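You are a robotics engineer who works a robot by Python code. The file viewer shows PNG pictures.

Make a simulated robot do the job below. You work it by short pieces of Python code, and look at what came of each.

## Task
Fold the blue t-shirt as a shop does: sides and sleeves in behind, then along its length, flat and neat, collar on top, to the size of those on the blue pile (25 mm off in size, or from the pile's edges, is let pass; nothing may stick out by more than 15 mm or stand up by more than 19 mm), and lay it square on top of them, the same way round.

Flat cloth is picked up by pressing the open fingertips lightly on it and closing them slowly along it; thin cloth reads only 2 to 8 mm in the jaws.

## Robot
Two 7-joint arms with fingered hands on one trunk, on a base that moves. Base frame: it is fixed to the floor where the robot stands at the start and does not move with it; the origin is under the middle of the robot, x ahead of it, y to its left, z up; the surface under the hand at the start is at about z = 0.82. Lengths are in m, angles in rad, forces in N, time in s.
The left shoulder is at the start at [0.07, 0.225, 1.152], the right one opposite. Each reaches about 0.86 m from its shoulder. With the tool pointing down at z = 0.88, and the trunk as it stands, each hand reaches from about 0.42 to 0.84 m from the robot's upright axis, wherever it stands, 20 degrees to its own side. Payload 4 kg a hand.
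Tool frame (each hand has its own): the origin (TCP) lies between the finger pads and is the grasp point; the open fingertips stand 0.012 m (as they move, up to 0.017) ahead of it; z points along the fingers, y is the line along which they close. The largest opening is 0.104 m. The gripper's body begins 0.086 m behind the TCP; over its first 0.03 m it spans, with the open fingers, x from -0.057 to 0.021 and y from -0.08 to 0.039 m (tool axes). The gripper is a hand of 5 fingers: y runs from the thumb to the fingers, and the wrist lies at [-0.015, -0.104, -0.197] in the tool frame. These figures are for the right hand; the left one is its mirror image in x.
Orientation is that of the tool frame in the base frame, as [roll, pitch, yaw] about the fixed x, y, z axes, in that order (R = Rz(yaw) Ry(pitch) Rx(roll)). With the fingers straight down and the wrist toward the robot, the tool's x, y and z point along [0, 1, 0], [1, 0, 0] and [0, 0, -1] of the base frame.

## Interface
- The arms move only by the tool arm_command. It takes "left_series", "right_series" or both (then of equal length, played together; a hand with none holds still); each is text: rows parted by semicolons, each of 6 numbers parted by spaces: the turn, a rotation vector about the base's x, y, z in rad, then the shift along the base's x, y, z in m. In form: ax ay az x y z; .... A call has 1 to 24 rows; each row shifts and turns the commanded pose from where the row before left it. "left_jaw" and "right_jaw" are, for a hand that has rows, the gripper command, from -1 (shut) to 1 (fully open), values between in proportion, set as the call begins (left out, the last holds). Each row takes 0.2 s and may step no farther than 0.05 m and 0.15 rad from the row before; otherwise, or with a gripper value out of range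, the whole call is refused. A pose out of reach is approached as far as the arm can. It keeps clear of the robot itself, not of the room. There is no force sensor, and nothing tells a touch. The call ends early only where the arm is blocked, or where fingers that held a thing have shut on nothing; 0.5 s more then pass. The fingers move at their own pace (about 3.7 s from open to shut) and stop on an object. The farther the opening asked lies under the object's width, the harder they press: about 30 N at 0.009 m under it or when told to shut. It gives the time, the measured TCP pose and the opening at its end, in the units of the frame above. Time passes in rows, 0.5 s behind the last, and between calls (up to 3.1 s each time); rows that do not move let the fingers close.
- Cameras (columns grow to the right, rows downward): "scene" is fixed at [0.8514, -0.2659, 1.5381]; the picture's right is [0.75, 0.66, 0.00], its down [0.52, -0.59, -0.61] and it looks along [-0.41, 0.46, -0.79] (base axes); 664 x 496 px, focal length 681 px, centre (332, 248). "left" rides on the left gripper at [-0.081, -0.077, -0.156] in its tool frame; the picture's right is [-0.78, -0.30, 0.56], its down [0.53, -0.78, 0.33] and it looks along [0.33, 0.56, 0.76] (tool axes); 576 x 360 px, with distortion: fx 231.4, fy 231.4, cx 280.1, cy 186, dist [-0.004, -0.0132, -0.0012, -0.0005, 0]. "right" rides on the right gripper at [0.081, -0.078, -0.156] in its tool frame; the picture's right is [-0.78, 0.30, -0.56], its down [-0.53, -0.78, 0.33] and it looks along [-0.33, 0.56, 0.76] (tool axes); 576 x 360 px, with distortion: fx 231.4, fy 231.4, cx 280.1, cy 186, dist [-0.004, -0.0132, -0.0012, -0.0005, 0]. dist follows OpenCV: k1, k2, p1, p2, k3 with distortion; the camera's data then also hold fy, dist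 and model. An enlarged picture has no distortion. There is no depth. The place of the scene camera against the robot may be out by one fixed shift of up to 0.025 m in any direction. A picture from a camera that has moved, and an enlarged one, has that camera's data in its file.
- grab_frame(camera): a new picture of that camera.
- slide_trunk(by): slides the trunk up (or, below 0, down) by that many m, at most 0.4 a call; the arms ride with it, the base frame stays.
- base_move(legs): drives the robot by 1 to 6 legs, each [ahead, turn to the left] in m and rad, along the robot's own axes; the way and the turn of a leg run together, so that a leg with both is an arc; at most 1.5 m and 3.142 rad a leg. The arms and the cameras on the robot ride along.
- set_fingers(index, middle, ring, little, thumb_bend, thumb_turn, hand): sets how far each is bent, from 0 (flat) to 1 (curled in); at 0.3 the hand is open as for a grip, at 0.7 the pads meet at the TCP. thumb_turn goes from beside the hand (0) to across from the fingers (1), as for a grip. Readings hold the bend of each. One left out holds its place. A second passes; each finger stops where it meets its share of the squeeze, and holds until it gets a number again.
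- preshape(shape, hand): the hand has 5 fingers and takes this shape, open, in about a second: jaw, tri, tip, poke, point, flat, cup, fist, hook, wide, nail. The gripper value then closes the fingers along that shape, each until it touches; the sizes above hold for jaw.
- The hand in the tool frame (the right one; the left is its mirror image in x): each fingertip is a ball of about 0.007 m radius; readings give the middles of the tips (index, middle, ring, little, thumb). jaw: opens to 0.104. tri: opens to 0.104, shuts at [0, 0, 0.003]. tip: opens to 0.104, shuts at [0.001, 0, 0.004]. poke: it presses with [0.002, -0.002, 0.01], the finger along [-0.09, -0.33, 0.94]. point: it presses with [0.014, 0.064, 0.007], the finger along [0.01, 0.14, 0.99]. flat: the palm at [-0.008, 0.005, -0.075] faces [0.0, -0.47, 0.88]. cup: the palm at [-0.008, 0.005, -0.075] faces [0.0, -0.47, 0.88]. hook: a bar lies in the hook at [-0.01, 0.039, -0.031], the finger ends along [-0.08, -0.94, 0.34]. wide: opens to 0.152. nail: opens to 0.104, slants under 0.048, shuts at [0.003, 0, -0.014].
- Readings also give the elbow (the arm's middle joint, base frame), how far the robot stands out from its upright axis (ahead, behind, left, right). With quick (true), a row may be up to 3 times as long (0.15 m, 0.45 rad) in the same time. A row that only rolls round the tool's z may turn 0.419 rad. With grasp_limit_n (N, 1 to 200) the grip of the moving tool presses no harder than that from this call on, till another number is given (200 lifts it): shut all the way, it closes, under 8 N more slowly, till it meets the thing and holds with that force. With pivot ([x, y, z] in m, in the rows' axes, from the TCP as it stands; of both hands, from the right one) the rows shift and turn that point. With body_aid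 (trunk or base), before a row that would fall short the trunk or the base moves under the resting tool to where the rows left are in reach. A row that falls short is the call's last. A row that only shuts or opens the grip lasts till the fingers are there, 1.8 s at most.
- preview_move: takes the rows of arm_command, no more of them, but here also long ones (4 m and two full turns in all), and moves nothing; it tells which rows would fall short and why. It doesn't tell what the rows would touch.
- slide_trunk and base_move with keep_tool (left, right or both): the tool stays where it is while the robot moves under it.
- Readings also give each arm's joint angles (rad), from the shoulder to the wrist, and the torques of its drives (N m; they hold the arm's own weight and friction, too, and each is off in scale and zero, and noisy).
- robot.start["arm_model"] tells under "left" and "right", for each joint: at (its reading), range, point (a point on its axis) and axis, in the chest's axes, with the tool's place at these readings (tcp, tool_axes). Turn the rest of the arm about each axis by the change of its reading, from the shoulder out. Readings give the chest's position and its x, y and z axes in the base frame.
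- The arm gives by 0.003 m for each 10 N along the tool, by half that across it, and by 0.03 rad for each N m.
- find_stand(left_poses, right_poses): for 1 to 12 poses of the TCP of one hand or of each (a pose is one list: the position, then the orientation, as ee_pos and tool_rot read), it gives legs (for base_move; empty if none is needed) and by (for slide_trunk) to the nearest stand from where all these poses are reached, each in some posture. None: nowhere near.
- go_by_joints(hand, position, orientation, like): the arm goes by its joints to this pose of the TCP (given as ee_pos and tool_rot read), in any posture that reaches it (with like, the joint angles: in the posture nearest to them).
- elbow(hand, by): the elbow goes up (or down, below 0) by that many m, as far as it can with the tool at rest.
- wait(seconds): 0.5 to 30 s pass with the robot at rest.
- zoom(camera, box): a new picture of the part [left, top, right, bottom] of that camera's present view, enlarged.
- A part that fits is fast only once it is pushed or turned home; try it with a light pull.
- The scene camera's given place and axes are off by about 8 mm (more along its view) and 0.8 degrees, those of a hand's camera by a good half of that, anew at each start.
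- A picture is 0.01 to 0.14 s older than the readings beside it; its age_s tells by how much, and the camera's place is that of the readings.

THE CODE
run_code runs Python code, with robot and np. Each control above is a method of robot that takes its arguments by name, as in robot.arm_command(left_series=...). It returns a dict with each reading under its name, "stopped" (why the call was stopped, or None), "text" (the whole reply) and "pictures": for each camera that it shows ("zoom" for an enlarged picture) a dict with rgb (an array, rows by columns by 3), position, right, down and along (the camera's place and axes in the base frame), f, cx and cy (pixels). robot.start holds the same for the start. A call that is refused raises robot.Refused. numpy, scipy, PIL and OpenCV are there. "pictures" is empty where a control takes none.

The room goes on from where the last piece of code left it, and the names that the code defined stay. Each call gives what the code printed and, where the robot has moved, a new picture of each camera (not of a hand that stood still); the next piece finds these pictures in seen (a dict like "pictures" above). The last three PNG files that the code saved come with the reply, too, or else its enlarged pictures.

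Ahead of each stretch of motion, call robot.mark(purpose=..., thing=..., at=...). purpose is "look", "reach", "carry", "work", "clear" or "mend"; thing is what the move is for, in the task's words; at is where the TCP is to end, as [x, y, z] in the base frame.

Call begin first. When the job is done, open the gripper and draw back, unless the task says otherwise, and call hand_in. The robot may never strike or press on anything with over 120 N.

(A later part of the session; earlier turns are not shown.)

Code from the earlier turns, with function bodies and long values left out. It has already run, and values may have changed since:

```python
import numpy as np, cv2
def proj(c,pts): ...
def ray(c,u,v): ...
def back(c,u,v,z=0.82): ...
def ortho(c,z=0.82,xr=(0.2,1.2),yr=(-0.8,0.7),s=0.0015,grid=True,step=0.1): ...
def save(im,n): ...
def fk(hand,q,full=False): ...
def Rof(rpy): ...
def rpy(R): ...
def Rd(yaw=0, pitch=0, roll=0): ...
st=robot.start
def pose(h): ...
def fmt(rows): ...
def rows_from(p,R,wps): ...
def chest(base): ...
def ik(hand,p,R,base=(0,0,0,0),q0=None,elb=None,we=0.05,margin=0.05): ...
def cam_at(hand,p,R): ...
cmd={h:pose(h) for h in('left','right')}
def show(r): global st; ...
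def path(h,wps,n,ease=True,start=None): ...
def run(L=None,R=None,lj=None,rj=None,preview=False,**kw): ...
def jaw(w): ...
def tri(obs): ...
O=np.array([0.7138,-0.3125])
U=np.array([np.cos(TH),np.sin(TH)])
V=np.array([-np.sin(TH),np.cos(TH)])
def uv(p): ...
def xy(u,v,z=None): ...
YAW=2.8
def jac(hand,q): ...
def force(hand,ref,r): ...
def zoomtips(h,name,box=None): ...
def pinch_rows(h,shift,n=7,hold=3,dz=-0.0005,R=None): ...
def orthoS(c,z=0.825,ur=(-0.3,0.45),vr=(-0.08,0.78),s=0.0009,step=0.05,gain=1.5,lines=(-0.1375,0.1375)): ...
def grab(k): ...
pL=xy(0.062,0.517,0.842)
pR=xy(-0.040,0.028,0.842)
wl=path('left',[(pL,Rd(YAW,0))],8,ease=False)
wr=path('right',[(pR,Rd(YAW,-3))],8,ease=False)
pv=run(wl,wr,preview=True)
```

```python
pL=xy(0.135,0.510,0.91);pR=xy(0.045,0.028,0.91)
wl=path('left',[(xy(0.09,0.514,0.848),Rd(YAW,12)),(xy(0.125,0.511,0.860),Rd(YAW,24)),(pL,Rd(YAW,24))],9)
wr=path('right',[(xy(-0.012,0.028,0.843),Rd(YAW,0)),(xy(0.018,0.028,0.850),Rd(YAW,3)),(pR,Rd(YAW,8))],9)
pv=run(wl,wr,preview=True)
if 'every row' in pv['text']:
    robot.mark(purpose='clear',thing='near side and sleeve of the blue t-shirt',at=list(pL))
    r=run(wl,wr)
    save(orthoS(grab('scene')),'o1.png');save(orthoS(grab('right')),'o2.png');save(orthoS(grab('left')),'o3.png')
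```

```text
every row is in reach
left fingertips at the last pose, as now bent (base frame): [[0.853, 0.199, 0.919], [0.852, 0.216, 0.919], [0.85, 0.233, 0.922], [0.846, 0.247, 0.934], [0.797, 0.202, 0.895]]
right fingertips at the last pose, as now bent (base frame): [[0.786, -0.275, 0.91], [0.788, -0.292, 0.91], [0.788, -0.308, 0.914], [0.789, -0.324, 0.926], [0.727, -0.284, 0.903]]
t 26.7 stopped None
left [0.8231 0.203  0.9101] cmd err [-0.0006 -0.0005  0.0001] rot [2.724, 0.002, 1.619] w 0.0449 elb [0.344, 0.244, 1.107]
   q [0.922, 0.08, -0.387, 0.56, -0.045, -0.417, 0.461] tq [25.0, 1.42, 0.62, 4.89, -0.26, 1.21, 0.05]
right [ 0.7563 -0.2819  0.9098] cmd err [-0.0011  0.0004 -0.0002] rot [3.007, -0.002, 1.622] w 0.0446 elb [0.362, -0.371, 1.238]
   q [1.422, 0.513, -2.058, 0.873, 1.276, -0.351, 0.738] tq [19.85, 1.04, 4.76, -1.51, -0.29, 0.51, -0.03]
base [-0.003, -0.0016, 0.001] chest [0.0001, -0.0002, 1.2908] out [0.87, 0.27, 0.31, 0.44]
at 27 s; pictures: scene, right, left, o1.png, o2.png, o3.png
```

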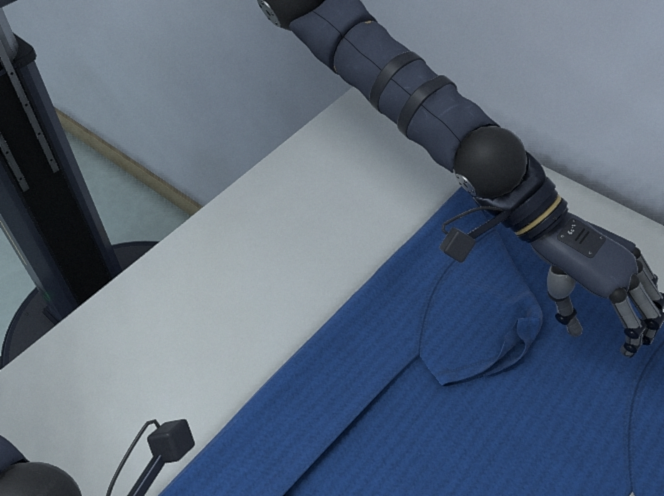

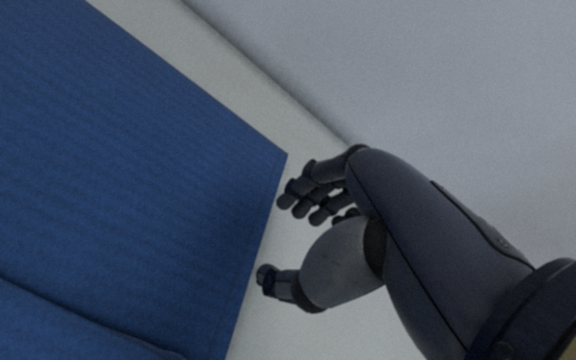

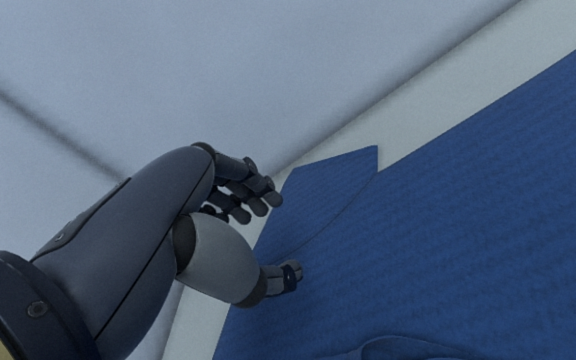

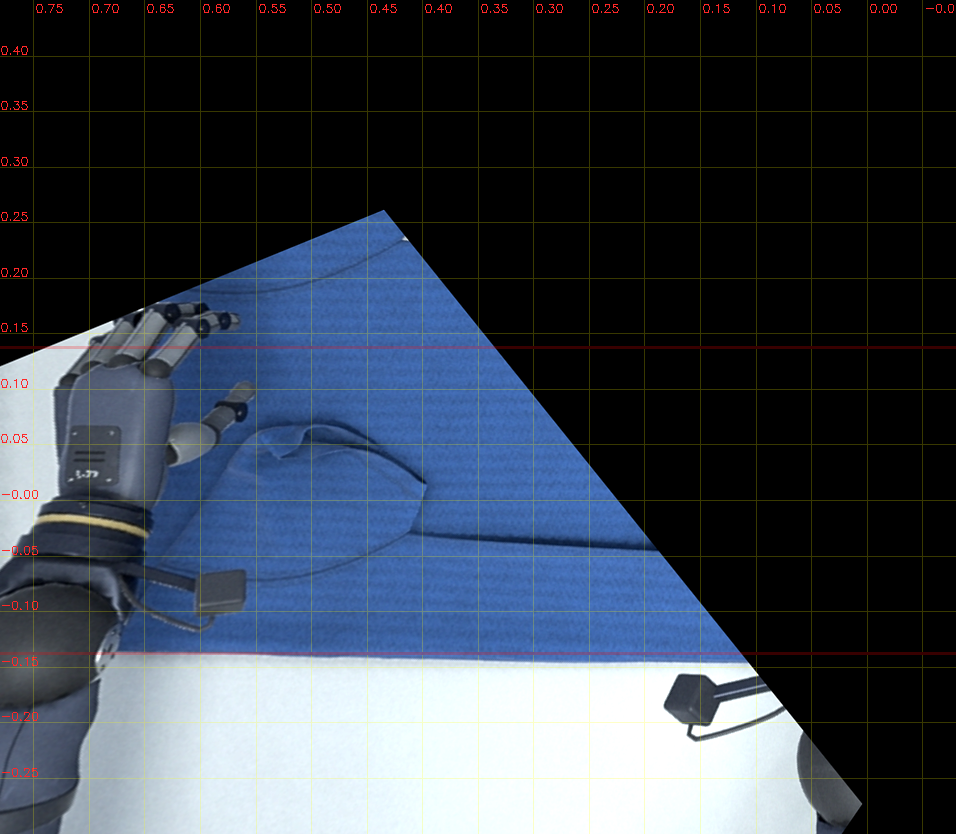

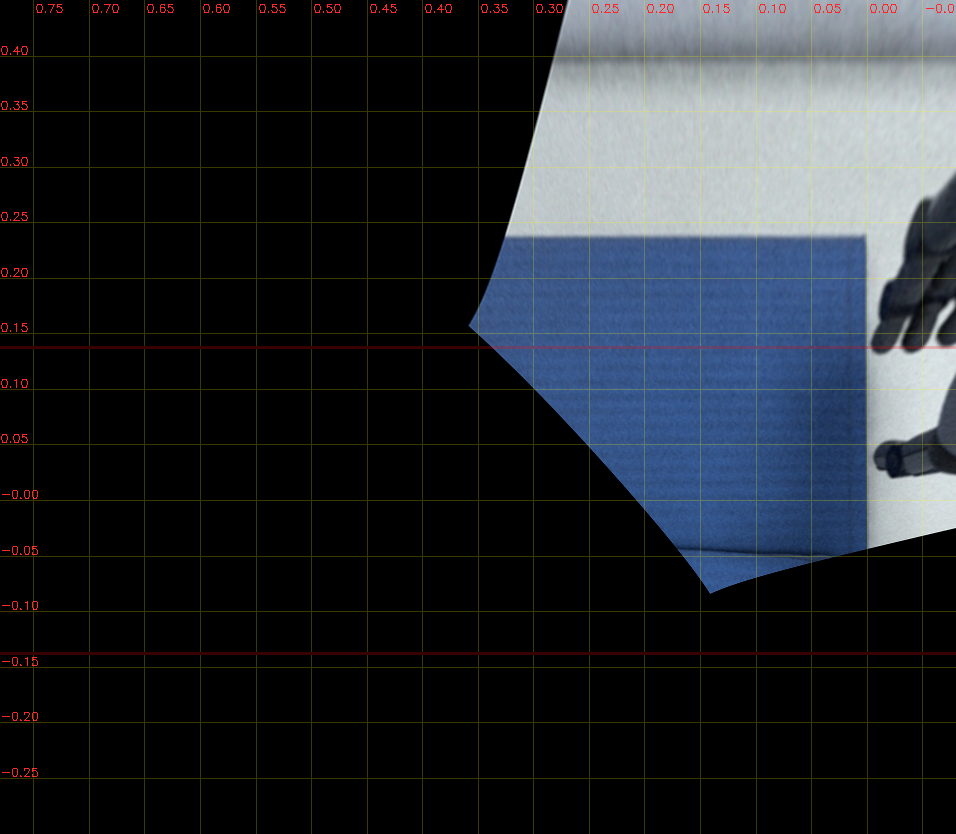

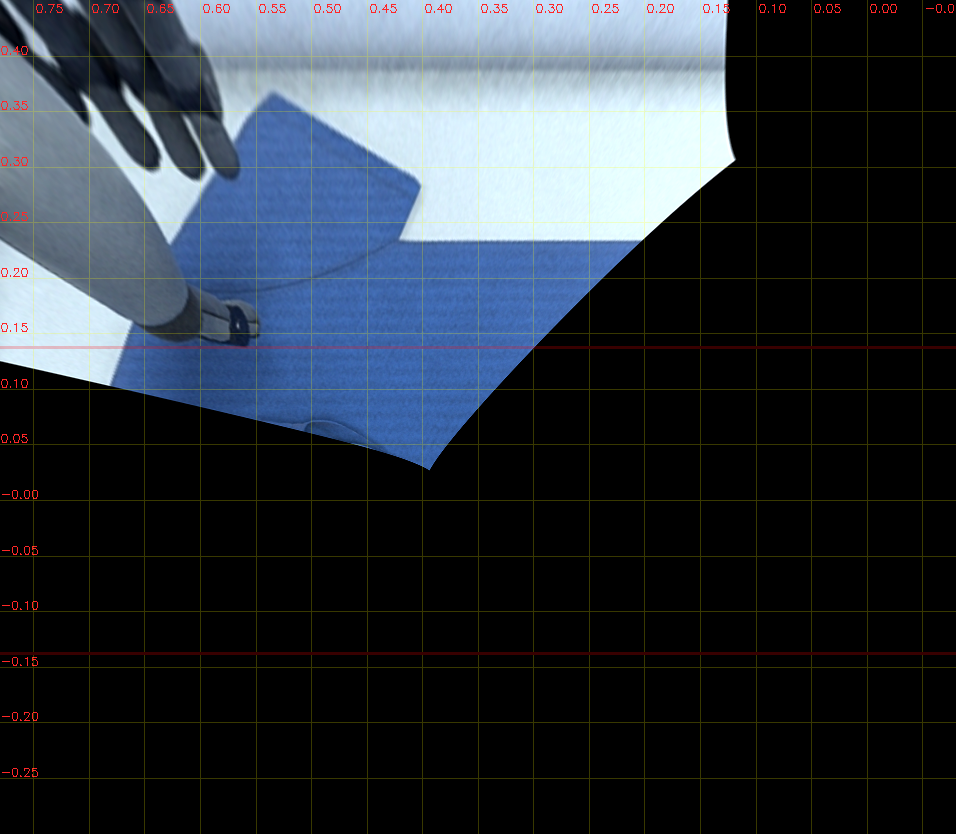

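```python
c=robot.zoom(camera='scene',box=[450,290,580,400])['pictures']['zoom'];save(np.clip(c['rgb']*1.7,0,255).astype(np.uint8),'z1.png')
c2=robot.zoom(camera='left',box=[330,280,470,360])['pictures']['zoom'];save(np.clip(c2['rgb']*2.0,0,255).astype(np.uint8),'z2.png')
c3=robot.zoom(camera='right',box=[0,220,260,360])['pictures']['zoom'];save(np.clip(c3['rgb']*2.0,0,255).astype(np.uint8),'z3.png')
```

```text
at 27 s; pictures: z1.png, z2.png, z3.png
```

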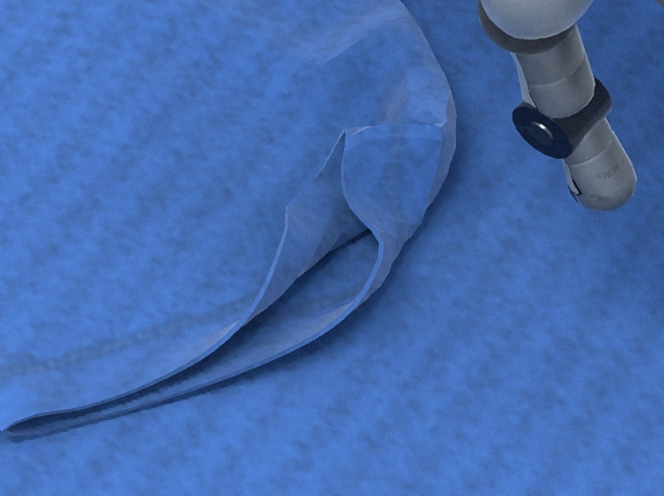

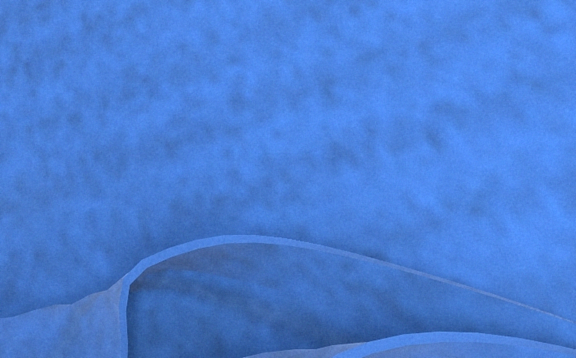

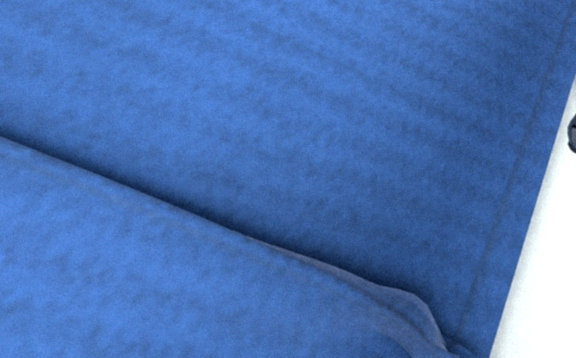

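```python
cc=robot.zoom(camera='scene',box=[0,20,260,380])['pictures']['zoom'];save(np.clip(cc['rgb']*2.2,0,255).astype(np.uint8),'z1.png')
print(tri([(c,(378,237)),(c2,(124,291))]))
for n,p in dict(tip=(345,130),fold=(452,120),e=(288,208)).items():print(n,uv(back(c,*p,0.835)))
for p in [(240,235),(400,290),(445,345)]:print(uv(back(c3,*p,0.83)))
```

```text
(array([0.7525, 0.1894, 0.8367]), [array([ 3.6, -2.1]), array([6.5, 2.6])])
tip [0.0395 0.5229]
fold [0.0604 0.5438]
e [0.0398 0.4922]
[-0.0486  0.1044]
[-0.0496  0.0452]
[-0.061   0.0202]
at 27 s; pictures: z1.png
```

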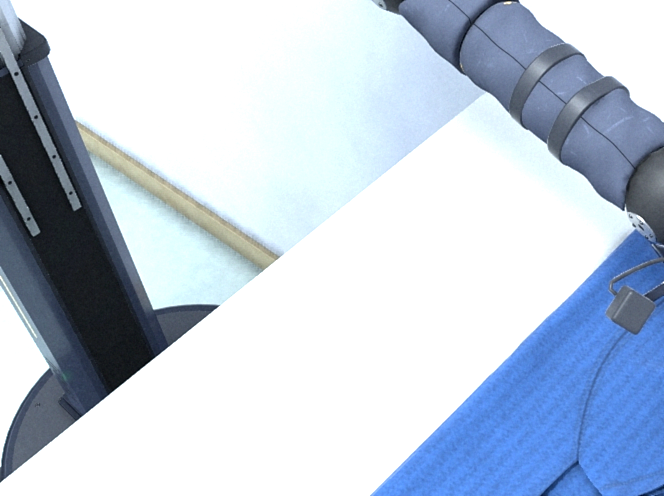

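```python
def hit_x(c,p,x): d=ray(c,*p);P_=np.array(c['position']);return P_+d*(x-P_[0])/d[0]
for x in (-0.2,-0.15,-0.1,-0.05,0,0.05):
    print(x,hit_x(cc,(35,233),x),hit_x(cc,(76,208),x),hit_x(cc,(163,350),x))
# chest underside / front from the first picture
for base in [(0.22,0,0,0.06),(0.25,0,0,0.08),(0.27,0,0,0.10)]:
    print(base)
    for h,pp in (('left',[xy(0.0,0.52,0.838),xy(0.33,0.52,0.831),xy(0.13,0.52,1.01),xy(-0.05,0.52,0.845),xy(-0.12,0.52,0.84)]),('right',[xy(-0.1,0.03,0.838),xy(0.21,0.03,0.831),xy(0.0,0.03,0.84)])):
        q=st[h+'_joint angles']
        for p in pp:
            q,e,er,pts=ik(h,p,Rd(YAW),base,q0=q,elb=(lambda e:e[1]-0.29) if h=='left' else None,we=0.5);print('  ',h,p,q.round(2),round(e,4),pts[3])
```

```text
-0.2 [-0.2     0.0153  0.5589] [-0.2     0.0831  0.5575] [-0.2     0.1197  0.1666]
-0.15 [-0.15    0.0019  0.6055] [-0.15    0.0665  0.6041] [-0.15    0.1014  0.2319]
-0.1 [-0.1    -0.0114  0.652 ] [-0.1     0.0499  0.6508] [-0.1     0.0831  0.2971]
-0.05 [-0.05   -0.0248  0.6986] [-0.05    0.0333  0.6974] [-0.05    0.0647  0.3623]
0 [ 0.     -0.0382  0.7452] [0.     0.0167 0.744 ] [0.     0.0464 0.4275]
0.05 [ 0.05   -0.0516  0.7917] [0.05   0.0001 0.7907] [0.05   0.028  0.4927]
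(0.22, 0, 0, 0.06)
   left [0.6884 0.2069 0.838 ] [ 0.03  0.21 -0.16  2.14  0.05 -1.51  0.29] 0.0 [0.3194 0.29   0.8888]
   left [1.018 0.223 0.831] [ 1.22  0.01 -0.    0.13 -0.03 -0.68  0.06] 0.0052 [0.6064 0.229  1.1166]
   left [0.8182 0.2132 1.01  ] [ 1.6  -0.04  1.21  0.08 -1.23 -1.53 -0.02] 0.0987 [0.62   0.2304 1.2268]
   left [0.6385 0.2044 0.845 ] [ 1.21 -0.07  1.46  0.08 -1.49 -1.5  -0.02] 0.1671 [0.6    0.2228 1.0973]
   left [0.5685 0.201  0.84  ] [ 1.14 -0.1   1.5   0.08 -1.58 -1.58  0.03] 0.196 [0.5899 0.2113 1.0736]
   right [ 0.6125 -0.2874  0.838 ] [ 1.3   1.36 -2.01  2.32  0.28 -0.91  1.45] 0.0 [ 0.3696 -0.5443  1.1802]
   right [ 0.9221 -0.2723  0.831 ] [ 1.33  0.65 -1.75  1.12  1.09 -0.64  0.72] 0.0 [ 0.5548 -0.4101  1.1427]
   right [ 0.7123 -0.2825  0.84  ] [ 1.19  1.18 -1.71  2.03  0.55 -0.87  1.23] 0.0 [ 0.4231 -0.5221  1.1549]
(0.25, 0, 0, 0.08)
   left [0.6884 0.2069 0.838 ] [-0.09  0.21 -0.15  2.19  0.02 -1.44  0.29] 0.0 [0.3098 0.29   0.9076]
   left [1.018 0.223 0.831] [ 1.11  0.24 -1.06  0.55  0.77 -0.77  0.41] 0.0 [0.615  0.2878 1.0968]
   left [0.8182 0.2132 1.01  ] [ 0.6   0.21 -0.16  1.94  0.18 -1.86  0.27] 0.0 [0.518  0.2902 0.9751]
   left [0.6385 0.2044 0.845 ] [-0.24  0.21 -0.15  2.34 -0.01 -1.45  0.29] 0.0 [0.2614 0.29   0.9128]
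   left [0.5685 0.201  0.84  ] [-0.49  0.21 -0.16  2.46 -0.09 -1.34  0.31] 0.0089 [0.1854 0.2897 0.9366]
   right [ 0.6125 -0.2874  0.838 ] [ 1.2   1.38 -2.04  2.35  0.12 -0.91  1.55] 0.0 [ 0.39   -0.5459  1.1949]
   right [ 0.9221 -0.2723  0.831 ] [ 1.34  0.71 -1.85  1.25  0.98 -0.61  0.9 ] 0.0 [ 0.5744 -0.4256  1.1666]
   right [ 0.7123 -0.2825  0.84  ] [ 1.19  1.21 -1.82  2.09  0.41 -0.86  1.35] 0.0 [ 0.4443 -0.5262  1.1766]
(0.27, 0, 0, 0.1)
   left [0.6884 0.2069 0.838 ] [-0.18  0.21 -0.15  2.2  -0.   -1.36  0.29] 0.0 [0.3005 0.29   0.9299]
   left [1.018 0.223 0.831] [ 0.94  0.23 -0.7   0.7   0.46 -0.86  0.36] 0.0 [0.611  0.2894 1.0738]
   left [0.8182 0.2132 1.01  ] [ 0.51  0.21 -0.15  2.01  0.16 -1.85  0.27] 0.0 [0.5142 0.2901 0.9784]
   left [0.6385 0.2044 0.845 ] [-0.34  0.21 -0.15  2.35 -0.04 -1.35  0.3 ] 0.0 [0.25   0.29   0.9401]
   left [0.5685 0.201  0.84  ] [-0.61  0.21 -0.16  2.46 -0.12 -1.21  0.33] 0.0034 [0.171  0.2899 0.9749]
   right [ 0.6125 -0.2874  0.838 ] [ 1.12  1.38 -2.06  2.34 -0.01 -0.91  1.63] 0.0 [ 0.4083 -0.5454  1.2078]
   right [ 0.9221 -0.2723  0.831 ] [ 1.34  0.73 -1.93  1.31  0.88 -0.57  1.04] 0.0 [ 0.5901 -0.4309  1.1867]
   right [ 0.7123 -0.2825  0.84  ] [ 1.18  1.21 -1.9   2.1   0.3  -0.84  1.45] 0.0 [ 0.462  -0.5268  1.1943]
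at 27 s; pictures: none, as the robot has not moved
```

```python
robot.mark(purpose='reach',thing='far side and sleeve of the blue t-shirt',at=list(cmd['left'][0]))
r=robot.base_move(legs=[[0.27,0.0]],keep_tool='both');show(r)
```

```text
t 33.1 stopped None
left [0.8223 0.2037 0.9093] cmd err [-0.0014  0.0002 -0.0007] rot [2.724, 0.0, 1.62] w 0.0449 elb [0.367, 0.33, 0.979]
   q [0.033, 0.342, -0.319, 1.948, -0.185, -0.913, 0.592] tq [10.12, 3.01, 2.45, 4.98, -0.45, 1.0, 0.0]
right [ 0.7554 -0.2825  0.9094] cmd err [-0.002  -0.0002 -0.0006] rot [3.002, 0.0, 1.62] w 0.0446 elb [0.469, -0.525, 1.244]
   q [1.271, 1.192, -1.937, 2.08, 0.188, -0.82, 1.545] tq [10.39, 2.86, 5.49, 2.48, -0.63, -0.01, -0.07]
base [0.2675, -0.0016, 0.001] chest [0.2689, -0.0, 1.2916] out [0.6, 0.27, 0.4, 0.6]
at 33 s; pictures: scene
```

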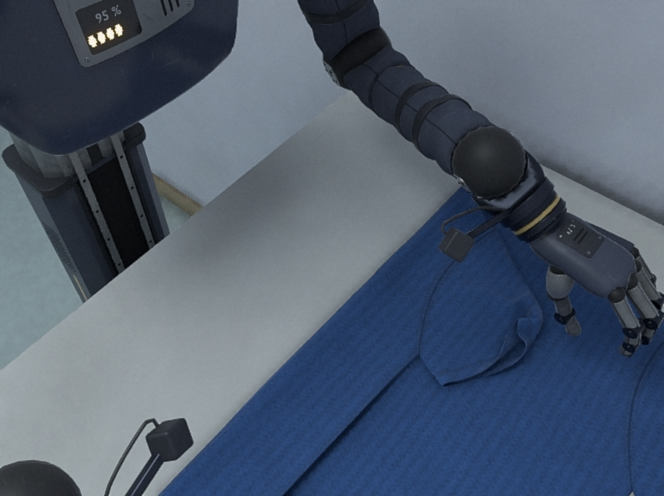

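```python
def tcp_for(tip_world,R,tip_tool): return np.array(tip_world)-R@np.array(tip_tool)
TH45=[0,-0.030,0.003]
Rs_=Rd(YAW,22)
pL=tcp_for(xy(0.005,0.523,0.8275+0.007+0.004),Rs_,TH45);pR=tcp_for(xy(-0.108,0.018,0.8275+0.007+0.012),Rs_,TH45)
wl=path('left',[(pL+[0.02,0,0.03],Rs_),(pL,Rs_)],7)
wr=path('right',[(pR+[0.02,0,0.03],Rs_),(pR,Rs_)],7)
pv=run(wl,wr,preview=True)
if 'every row' in pv['text']:
    robot.mark(purpose='mend',thing='curled sleeve tip and hem corner of the blue t-shirt',at=list(pL))
    r=run(wl,wr)
    def zt(h,name,box,g=1.8):
        c=robot.zoom(camera=h,box=box)['pictures']['zoom'];save(np.clip(c['rgb']*g,0,255).astype(np.uint8),name);return c
    cl=zt('left','z1.png',[190,170,430,320]);cr=zt('right','z2.png',[140,170,380,320])
```

```text
every row is in reach
left fingertips at the last pose, as now bent (base frame): [[0.747, 0.207, 0.86], [0.747, 0.224, 0.86], [0.744, 0.241, 0.863], [0.741, 0.255, 0.875], [0.69, 0.21, 0.838]]
right fingertips at the last pose, as now bent (base frame): [[0.657, -0.291, 0.867], [0.659, -0.308, 0.868], [0.658, -0.324, 0.871], [0.657, -0.34, 0.883], [0.602, -0.3, 0.846]]
t 34.9 stopped None
left [0.7175 0.2119 0.8519] cmd err [-0.0024  0.0005 -0.0006] rot [2.754, -0.003, 1.619] w 0.0449 elb [0.257, 0.332, 0.989]
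   q [-0.325, 0.347, -0.265, 2.07, -0.337, -0.75, 0.67] tq [3.71, 2.69, 0.96, 5.67, -0.44, 0.88, -0.07]
right [ 0.6285 -0.2988  0.8602] cmd err [-0.0032 -0.0003 -0.0003] rot [2.756, 0.002, 1.619] w 0.0446 elb [0.405, -0.54, 1.218]
   q [0.84, 1.321, -2.063, 2.203, -0.794, -1.056, 2.126] tq [5.79, 6.68, 3.55, 4.05, -0.79, -0.52, -0.04]
base [0.2674, -0.0016, 0.001] chest [0.2682, -0.0001, 1.2908] out [0.5, 0.27, 0.4, 0.61]
at 35 s; pictures: scene, right, left, z1.png, z2.png
```

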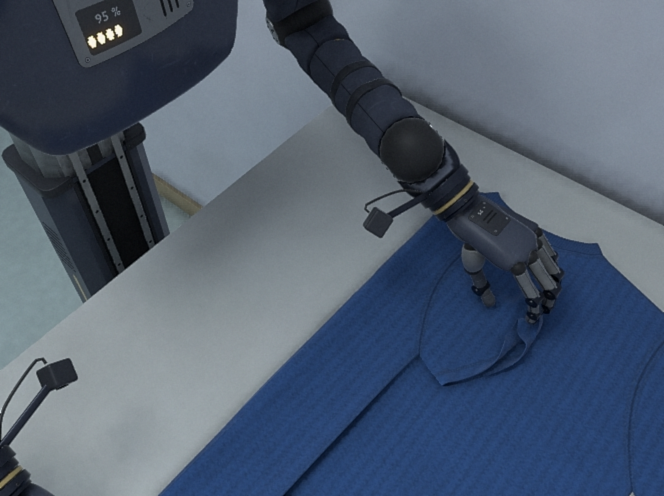

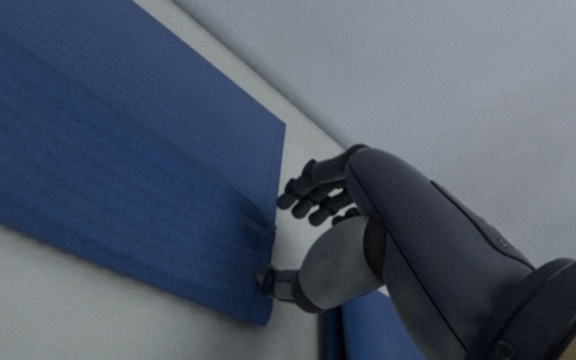

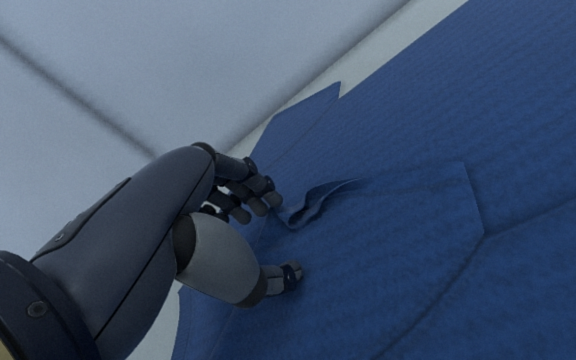

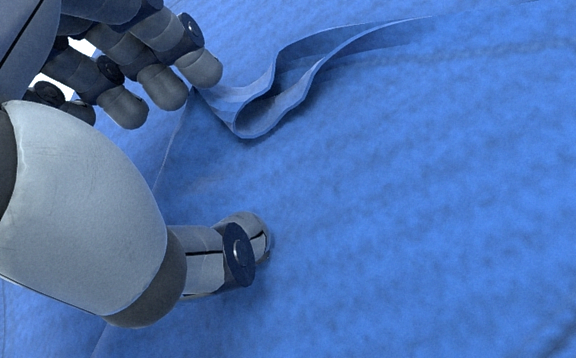

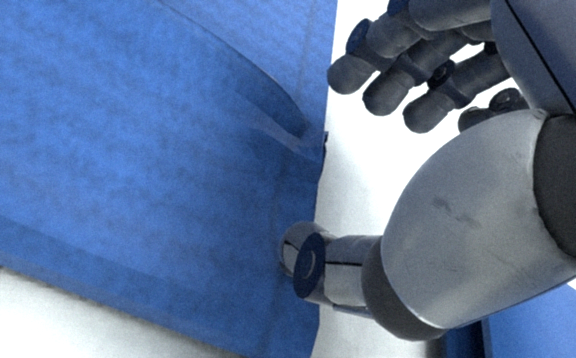

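```python
p,e=tri([(cl,(240,138)),(c,(345,130))]);print(uv(p),p[2],e)
p,e=tri([(cl,(316,68)),(c,(288,208))]);print(uv(p),p[2],e)
p,e=tri([(cl,(275,52)),(c,(378,237))]);print(uv(p),p[2],e)
p,e=tri([(seen['left'],(464,162)),(seen['scene'],(441,386))]);print('low corner',uv(p),p[2],e)
print(uv(back(cr,305,135,0.83)),uv(back(cr,327,133,0.826)),uv(back(cr,270,75,0.83)))
def sync(*hs):
    for h in hs or ('left','right'): cmd[h]=(np.array(st[h+'_ee_pos']),cmd[h][1])
sync()
zt_=0.8275+0.007
pL=tcp_for(xy(0.065,0.526,zt_),Rs_,TH45);pR=tcp_for(xy(-0.055,0.024,zt_+0.0005),Rs_,TH45)
wl=path('left',[(tcp_for(xy(0.018,0.523,zt_),Rs_,TH45),Rs_),(pL,Rs_)],7,ease=False)
wr=path('right',[(tcp_for(xy(-0.090,0.022,zt_+0.002),Rs_,TH45),Rs_),(pR,Rs_)],7,ease=False)
robot.mark(purpose='mend',thing='curled sleeve tip and hem corner of the blue t-shirt',at=list(pL))
r=run(wl,wr)
cl=zt('left','z1.png',[190,170,430,320]);cr=zt('right','z2.png',[140,170,380,320])
```

```text
[0.0397 0.5229] 0.8368119737024454 [array([ 2.7, -0.2]), array([ 2. , -3.1])]
[0.0413 0.4845] 0.8460075194535462 [array([-1.6,  0. ]), array([-1.6,  1.5])]
[0.0635 0.4966] 0.8430548528763686 [array([ 5.4, -0.3]), array([ 5. , -6.3])]
low corner [0.0158 0.3923] 0.8312903979492605 [array([1.5, 0.1]), array([ 0.6, -0.2])]
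[-0.0565  0.0108] [-0.0437 -0.0029] [-0.0354  0.033 ]
t 36.8 stopped None
left [0.7802 0.2174 0.8482] cmd err [ 0.0005  0.     -0.0003] rot [2.756, -0.003, 1.619] w 0.0449 elb [0.319, 0.335, 0.9811]
   q [-0.124, 0.358, -0.298, 1.906, -0.251, -0.761, 0.651] tq [7.2, 2.77, 1.88, 5.5, -0.5, 0.97, 0.02]
right [ 0.6853 -0.2897  0.8488] cmd err [ 0.0009  0.0002 -0.0002] rot [2.758, 0.002, 1.619] w 0.0446 elb [0.436, -0.528, 1.2021]
   q [0.888, 1.215, -1.984, 2.08, -0.654, -0.984, 2.084] tq [6.9, 6.68, 3.86, 4.05, -0.95, -0.64, -0.04]
base [0.2674, -0.0016, 0.001] chest [0.2684, -0.0, 1.2918] out [0.56, 0.27, 0.4, 0.6]
at 37 s; pictures: scene, right, left, z1.png, z2.png
```

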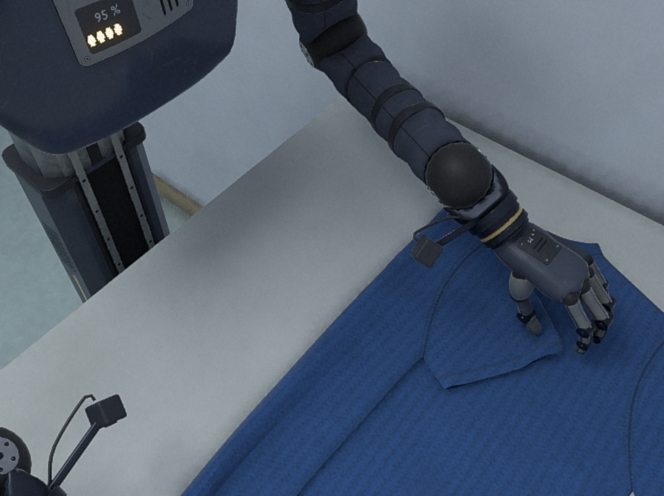

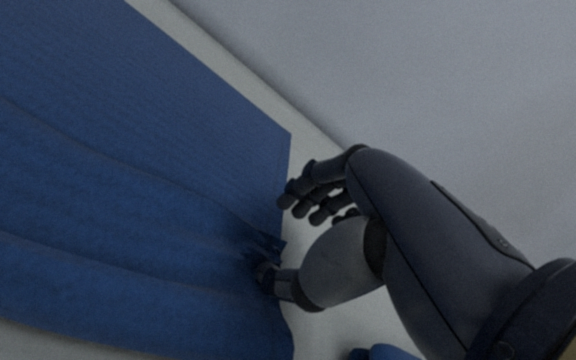

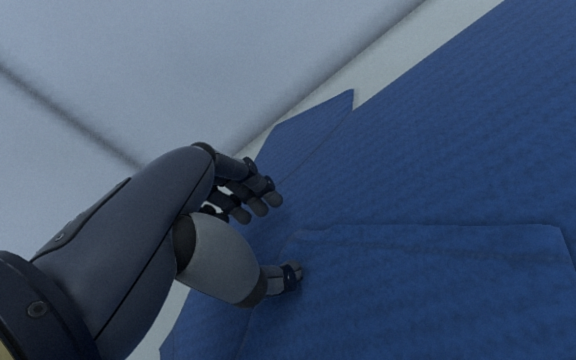

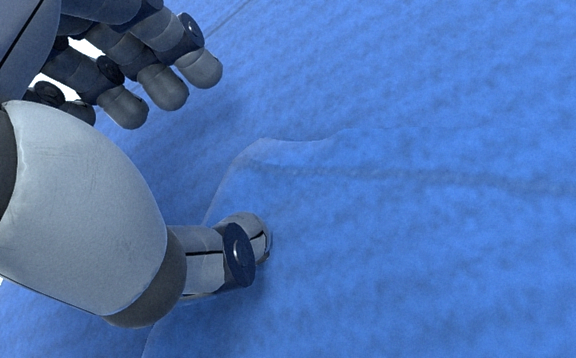

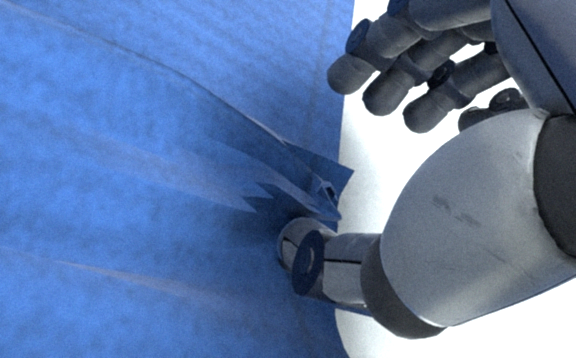

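```python
save(orthoS(seen['scene'],gain=1.8),'o1.png');save(orthoS(seen['right'],ur=(-0.2,0.3),vr=(-0.08,0.35),s=0.0005,gain=2),'o2.png')
cr=zt('right','z2.png',[200,200,340,300],2.5)
```

```text
at 37 s; pictures: o1.png, o2.png, z2.png
```

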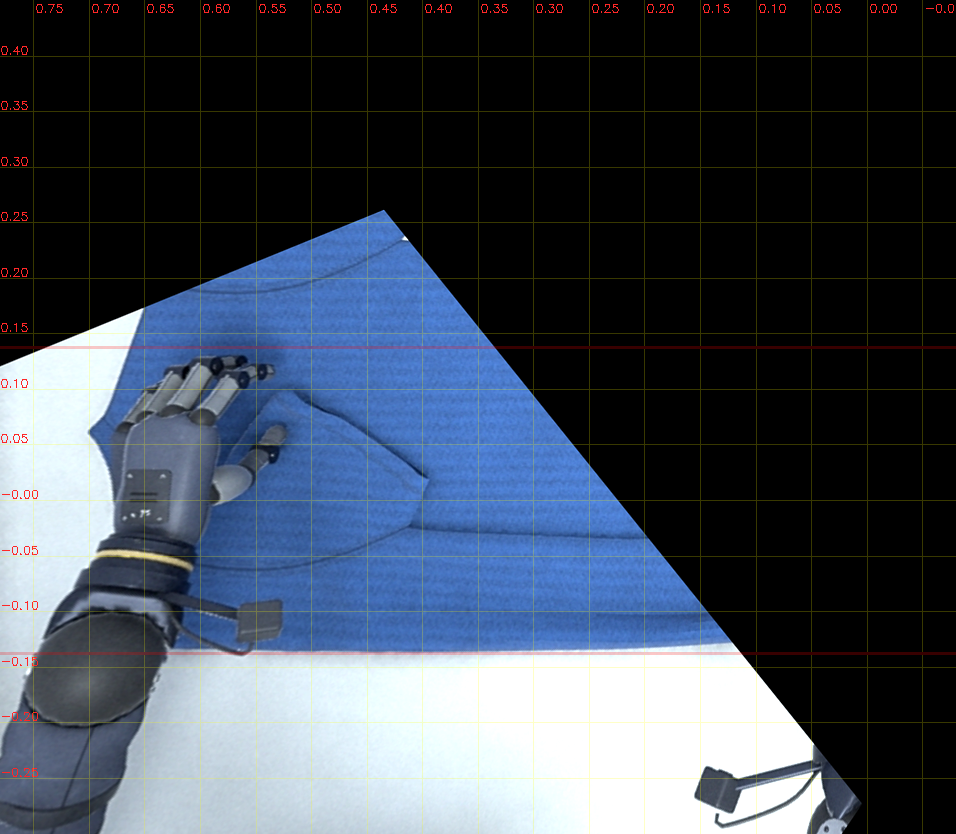

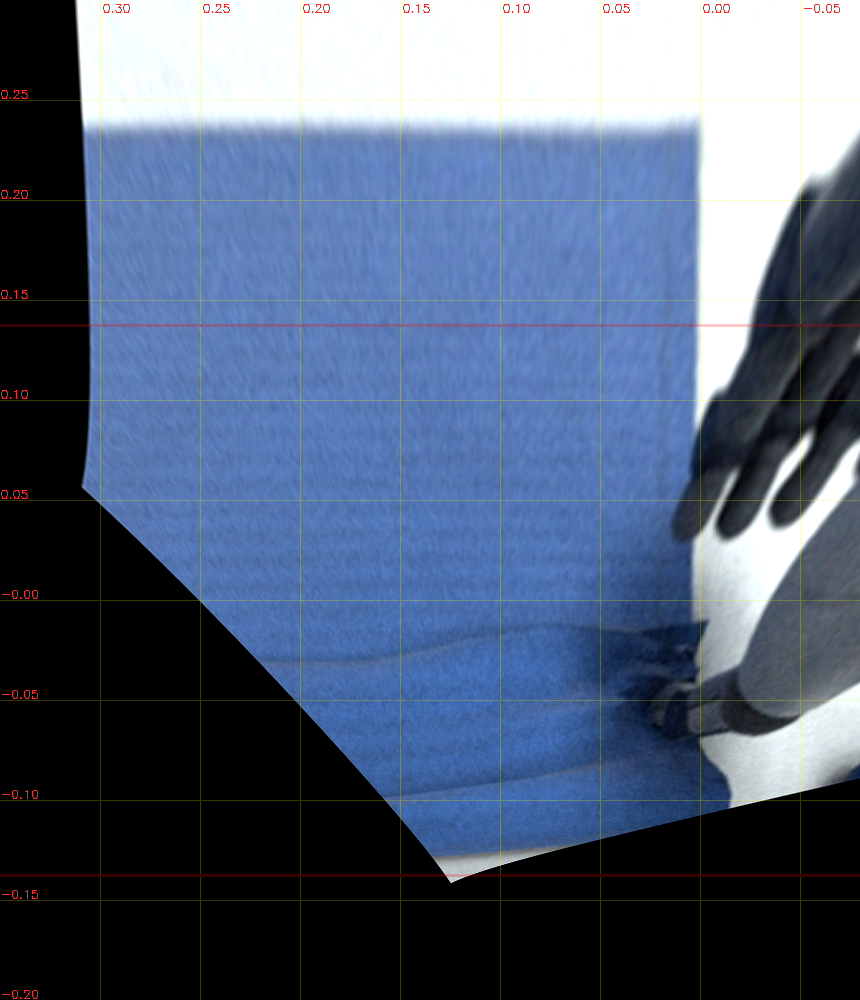

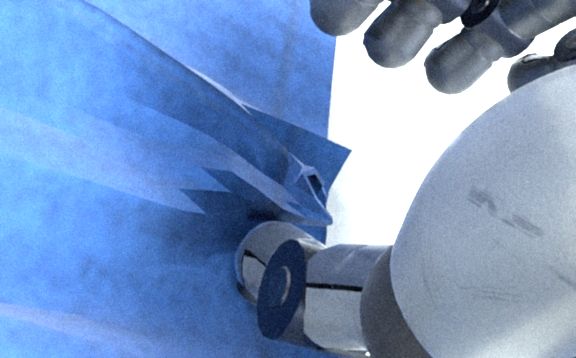

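```python
pR=tcp_for(xy(-0.087,0.024,zt_-0.0015),Rs_,TH45)
wr=path('right',[(tcp_for(xy(-0.057,0.024,zt_-0.0015),Rs_,TH45),Rs_),(pR,Rs_)],10,ease=False)
pL=xy(0.29,0.516,0.875)
wl=path('left',[(cmd['left'][0]+[0.012,0,0.028],Rs_),(xy(0.2,0.52,0.90),Rd(YAW,10)),(pL,Rd(YAW,0))],10)
pv=run(wl,wr,preview=True)
if 'every row' in pv['text']:
    robot.mark(purpose='mend',thing='hem end of the near fold of the blue t-shirt',at=list(pR))
    r=run(wl,wr,lj=jaw(0.04))
    save(orthoS(grab('scene'),gain=1.8),'o1.png');save(orthoS(grab('right'),ur=(-0.2,0.3),vr=(-0.08,0.35),s=0.0005,gain=2),'o2.png');save(orthoS(grab('left'),0.821,ur=(0.1,0.5),vr=(0.3,0.75),s=0.0005,gain=1.4),'o3.png')
```

```text
every row is in reach
left fingertips at the last pose, as now bent (base frame): [[1.009, 0.212, 0.871], [1.008, 0.229, 0.871], [1.007, 0.246, 0.875], [1.008, 0.261, 0.887], [0.948, 0.215, 0.872]]
right fingertips at the last pose, as now bent (base frame): [[0.681, -0.284, 0.854], [0.683, -0.301, 0.854], [0.682, -0.317, 0.858], [0.681, -0.333, 0.87], [0.627, -0.293, 0.833]]
t 39.5 stopped None
left [0.978  0.2171 0.8753] cmd err [-0.0002  0.      0.0003] rot [-3.14, 0.0, 1.618] w 0.0406 elb [0.568, 0.284, 1.062]
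   q [0.731, 0.204, -0.389, 1.018, 0.227, -1.044, 0.298] tq [22.77, 1.04, 1.72, 5.21, -0.32, 0.9, 0.0]
right [ 0.6531 -0.291   0.8476] cmd err [0.0007 0.0005 0.0006] rot [2.758, 0.002, 1.619] w 0.0455 elb [0.421, -0.532, 1.203]
   q [0.824, 1.251, -1.998, 2.131, -0.735, -1.035, 2.11] tq [6.03, 6.76, 3.18, 3.96, -0.7, -0.45, -0.08]
base [0.2674, -0.0016, 0.001] chest [0.2679, 0.0003, 1.2918] out [0.77, 0.27, 0.35, 0.6]
at 40 s; pictures: scene, right, left, o1.png, o2.png, o3.png
```

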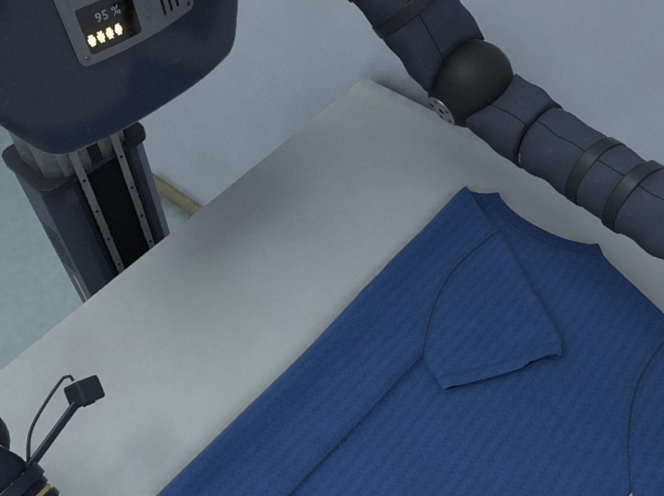

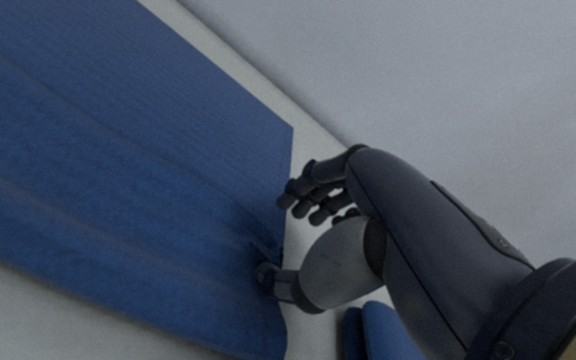

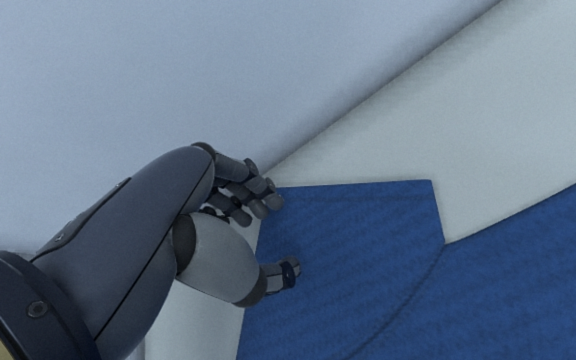

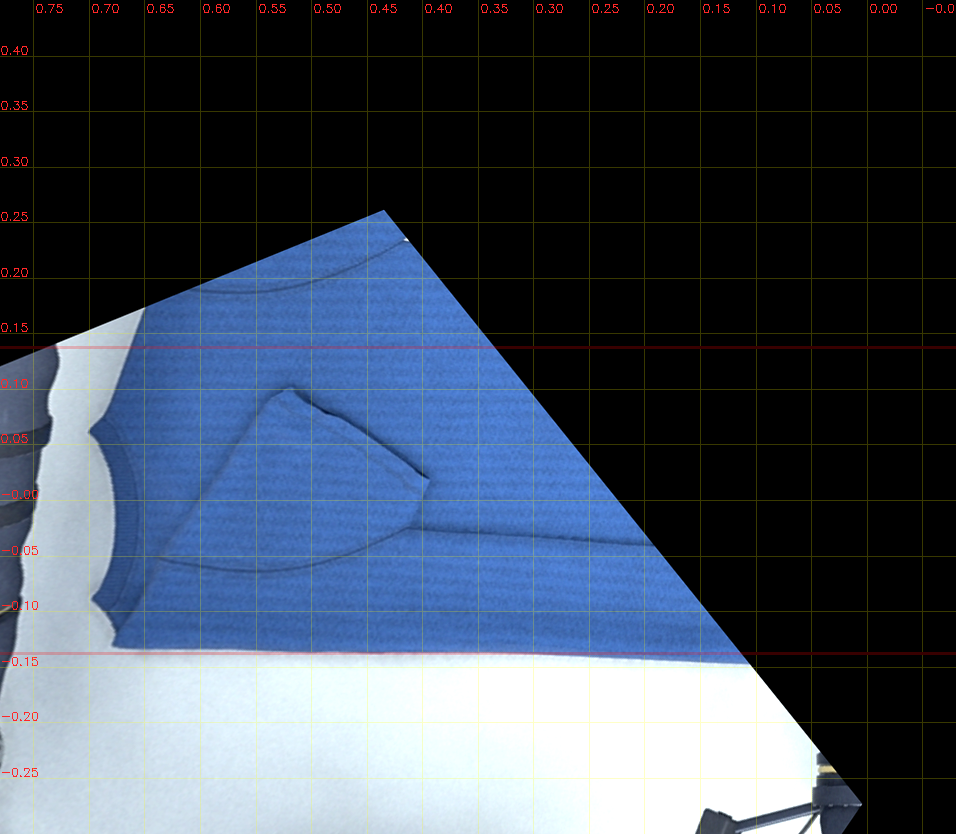

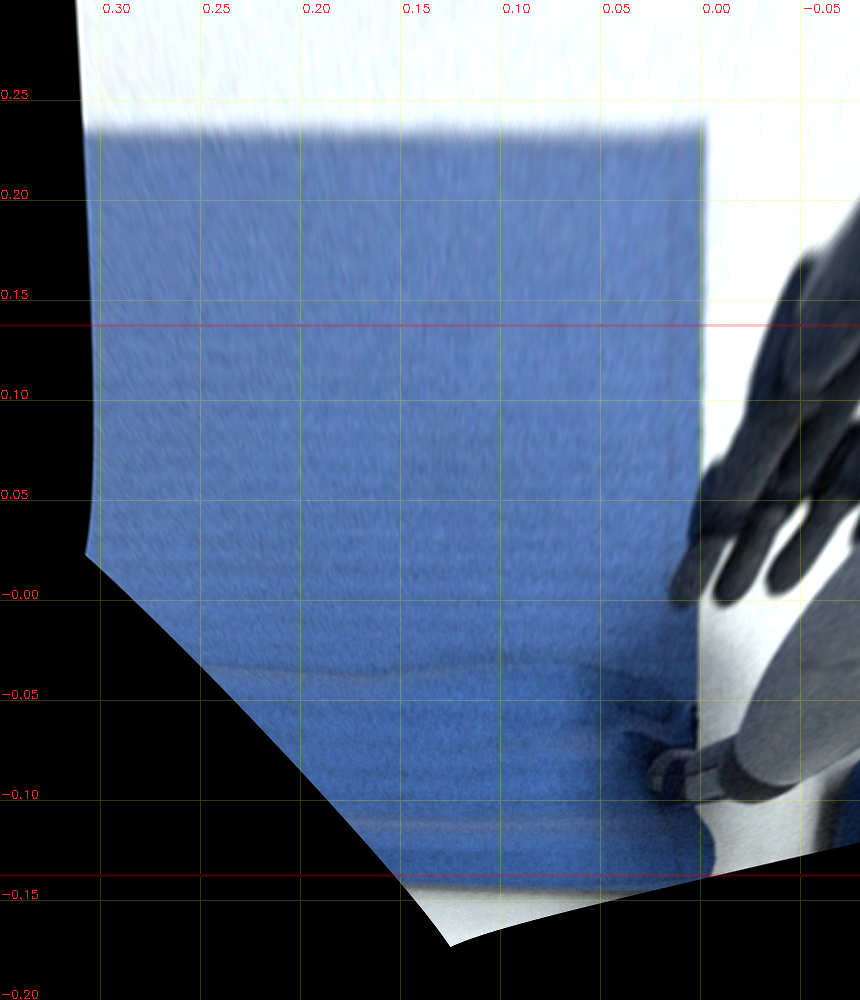

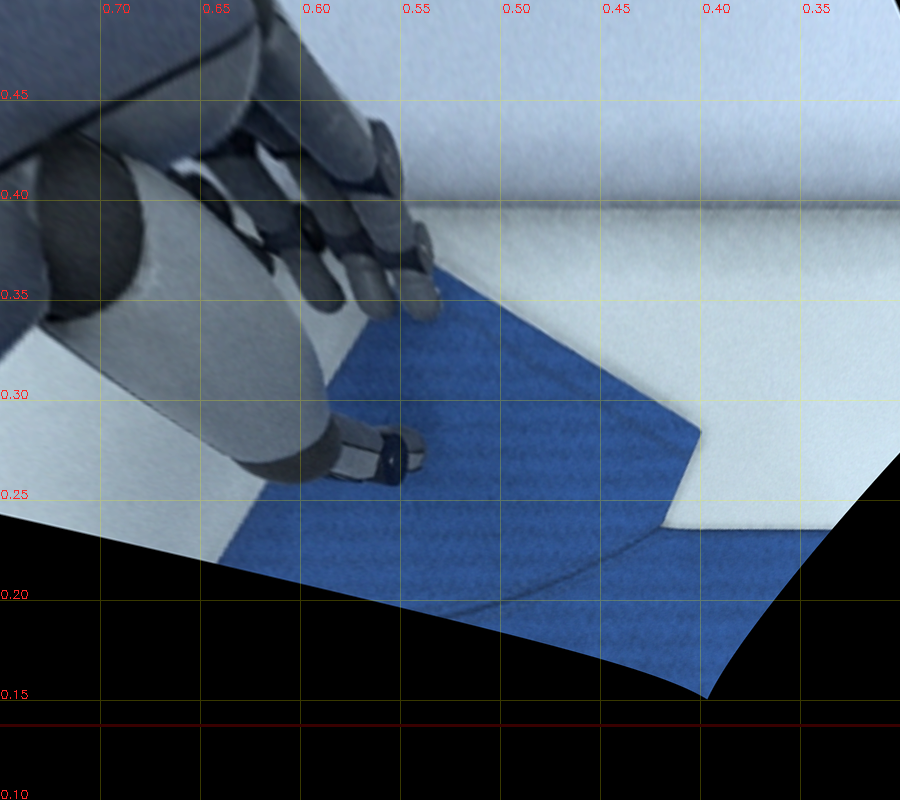

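```python
pR=xy(0.0,0.03,0.905)
wr=path('right',[(cmd['right'][0]+[0,0,0.025],Rs_),(pR,Rd(YAW,0))],7)
robot.mark(purpose='reach',thing='far hem corner of the blue t-shirt',at=list(pR))
r=run(None,wr,rj=jaw(0.04))
R2=grab('right')
save(orthoS(R2,ur=(-0.2,0.3),vr=(-0.08,0.35),s=0.0005,gain=2),'o2.png');cr=zt('right','z2.png',[120,220,340,360],2.2)
```

```text
t 41.4 stopped None
left [0.9782 0.217  0.8749] cmd err [-0.     -0.0001 -0.0001] rot [-3.14, 0.0, 1.618] w 0.0406 elb [0.568, 0.285, 1.062]
   q [0.73, 0.204, -0.387, 1.019, 0.227, -1.044, 0.298] tq [22.33, 1.26, 2.23, 4.88, -0.14, 0.87, 0.04]
right [ 0.7132 -0.2815  0.9053] cmd err [0.0009 0.001  0.0003] rot [3.14, 0.002, 1.623] w 0.0393 elb [0.458, -0.53, 1.249]
   q [1.281, 1.234, -1.937, 2.154, 0.372, -0.867, 1.414] tq [10.19, 3.64, 5.69, 2.36, -0.55, 0.08, -0.05]
base [0.2674, -0.0016, 0.001] chest [0.2685, 0.0001, 1.2917] out [0.77, 0.27, 0.35, 0.6]
at 41 s; pictures: scene, right, o2.png, z2.png
```

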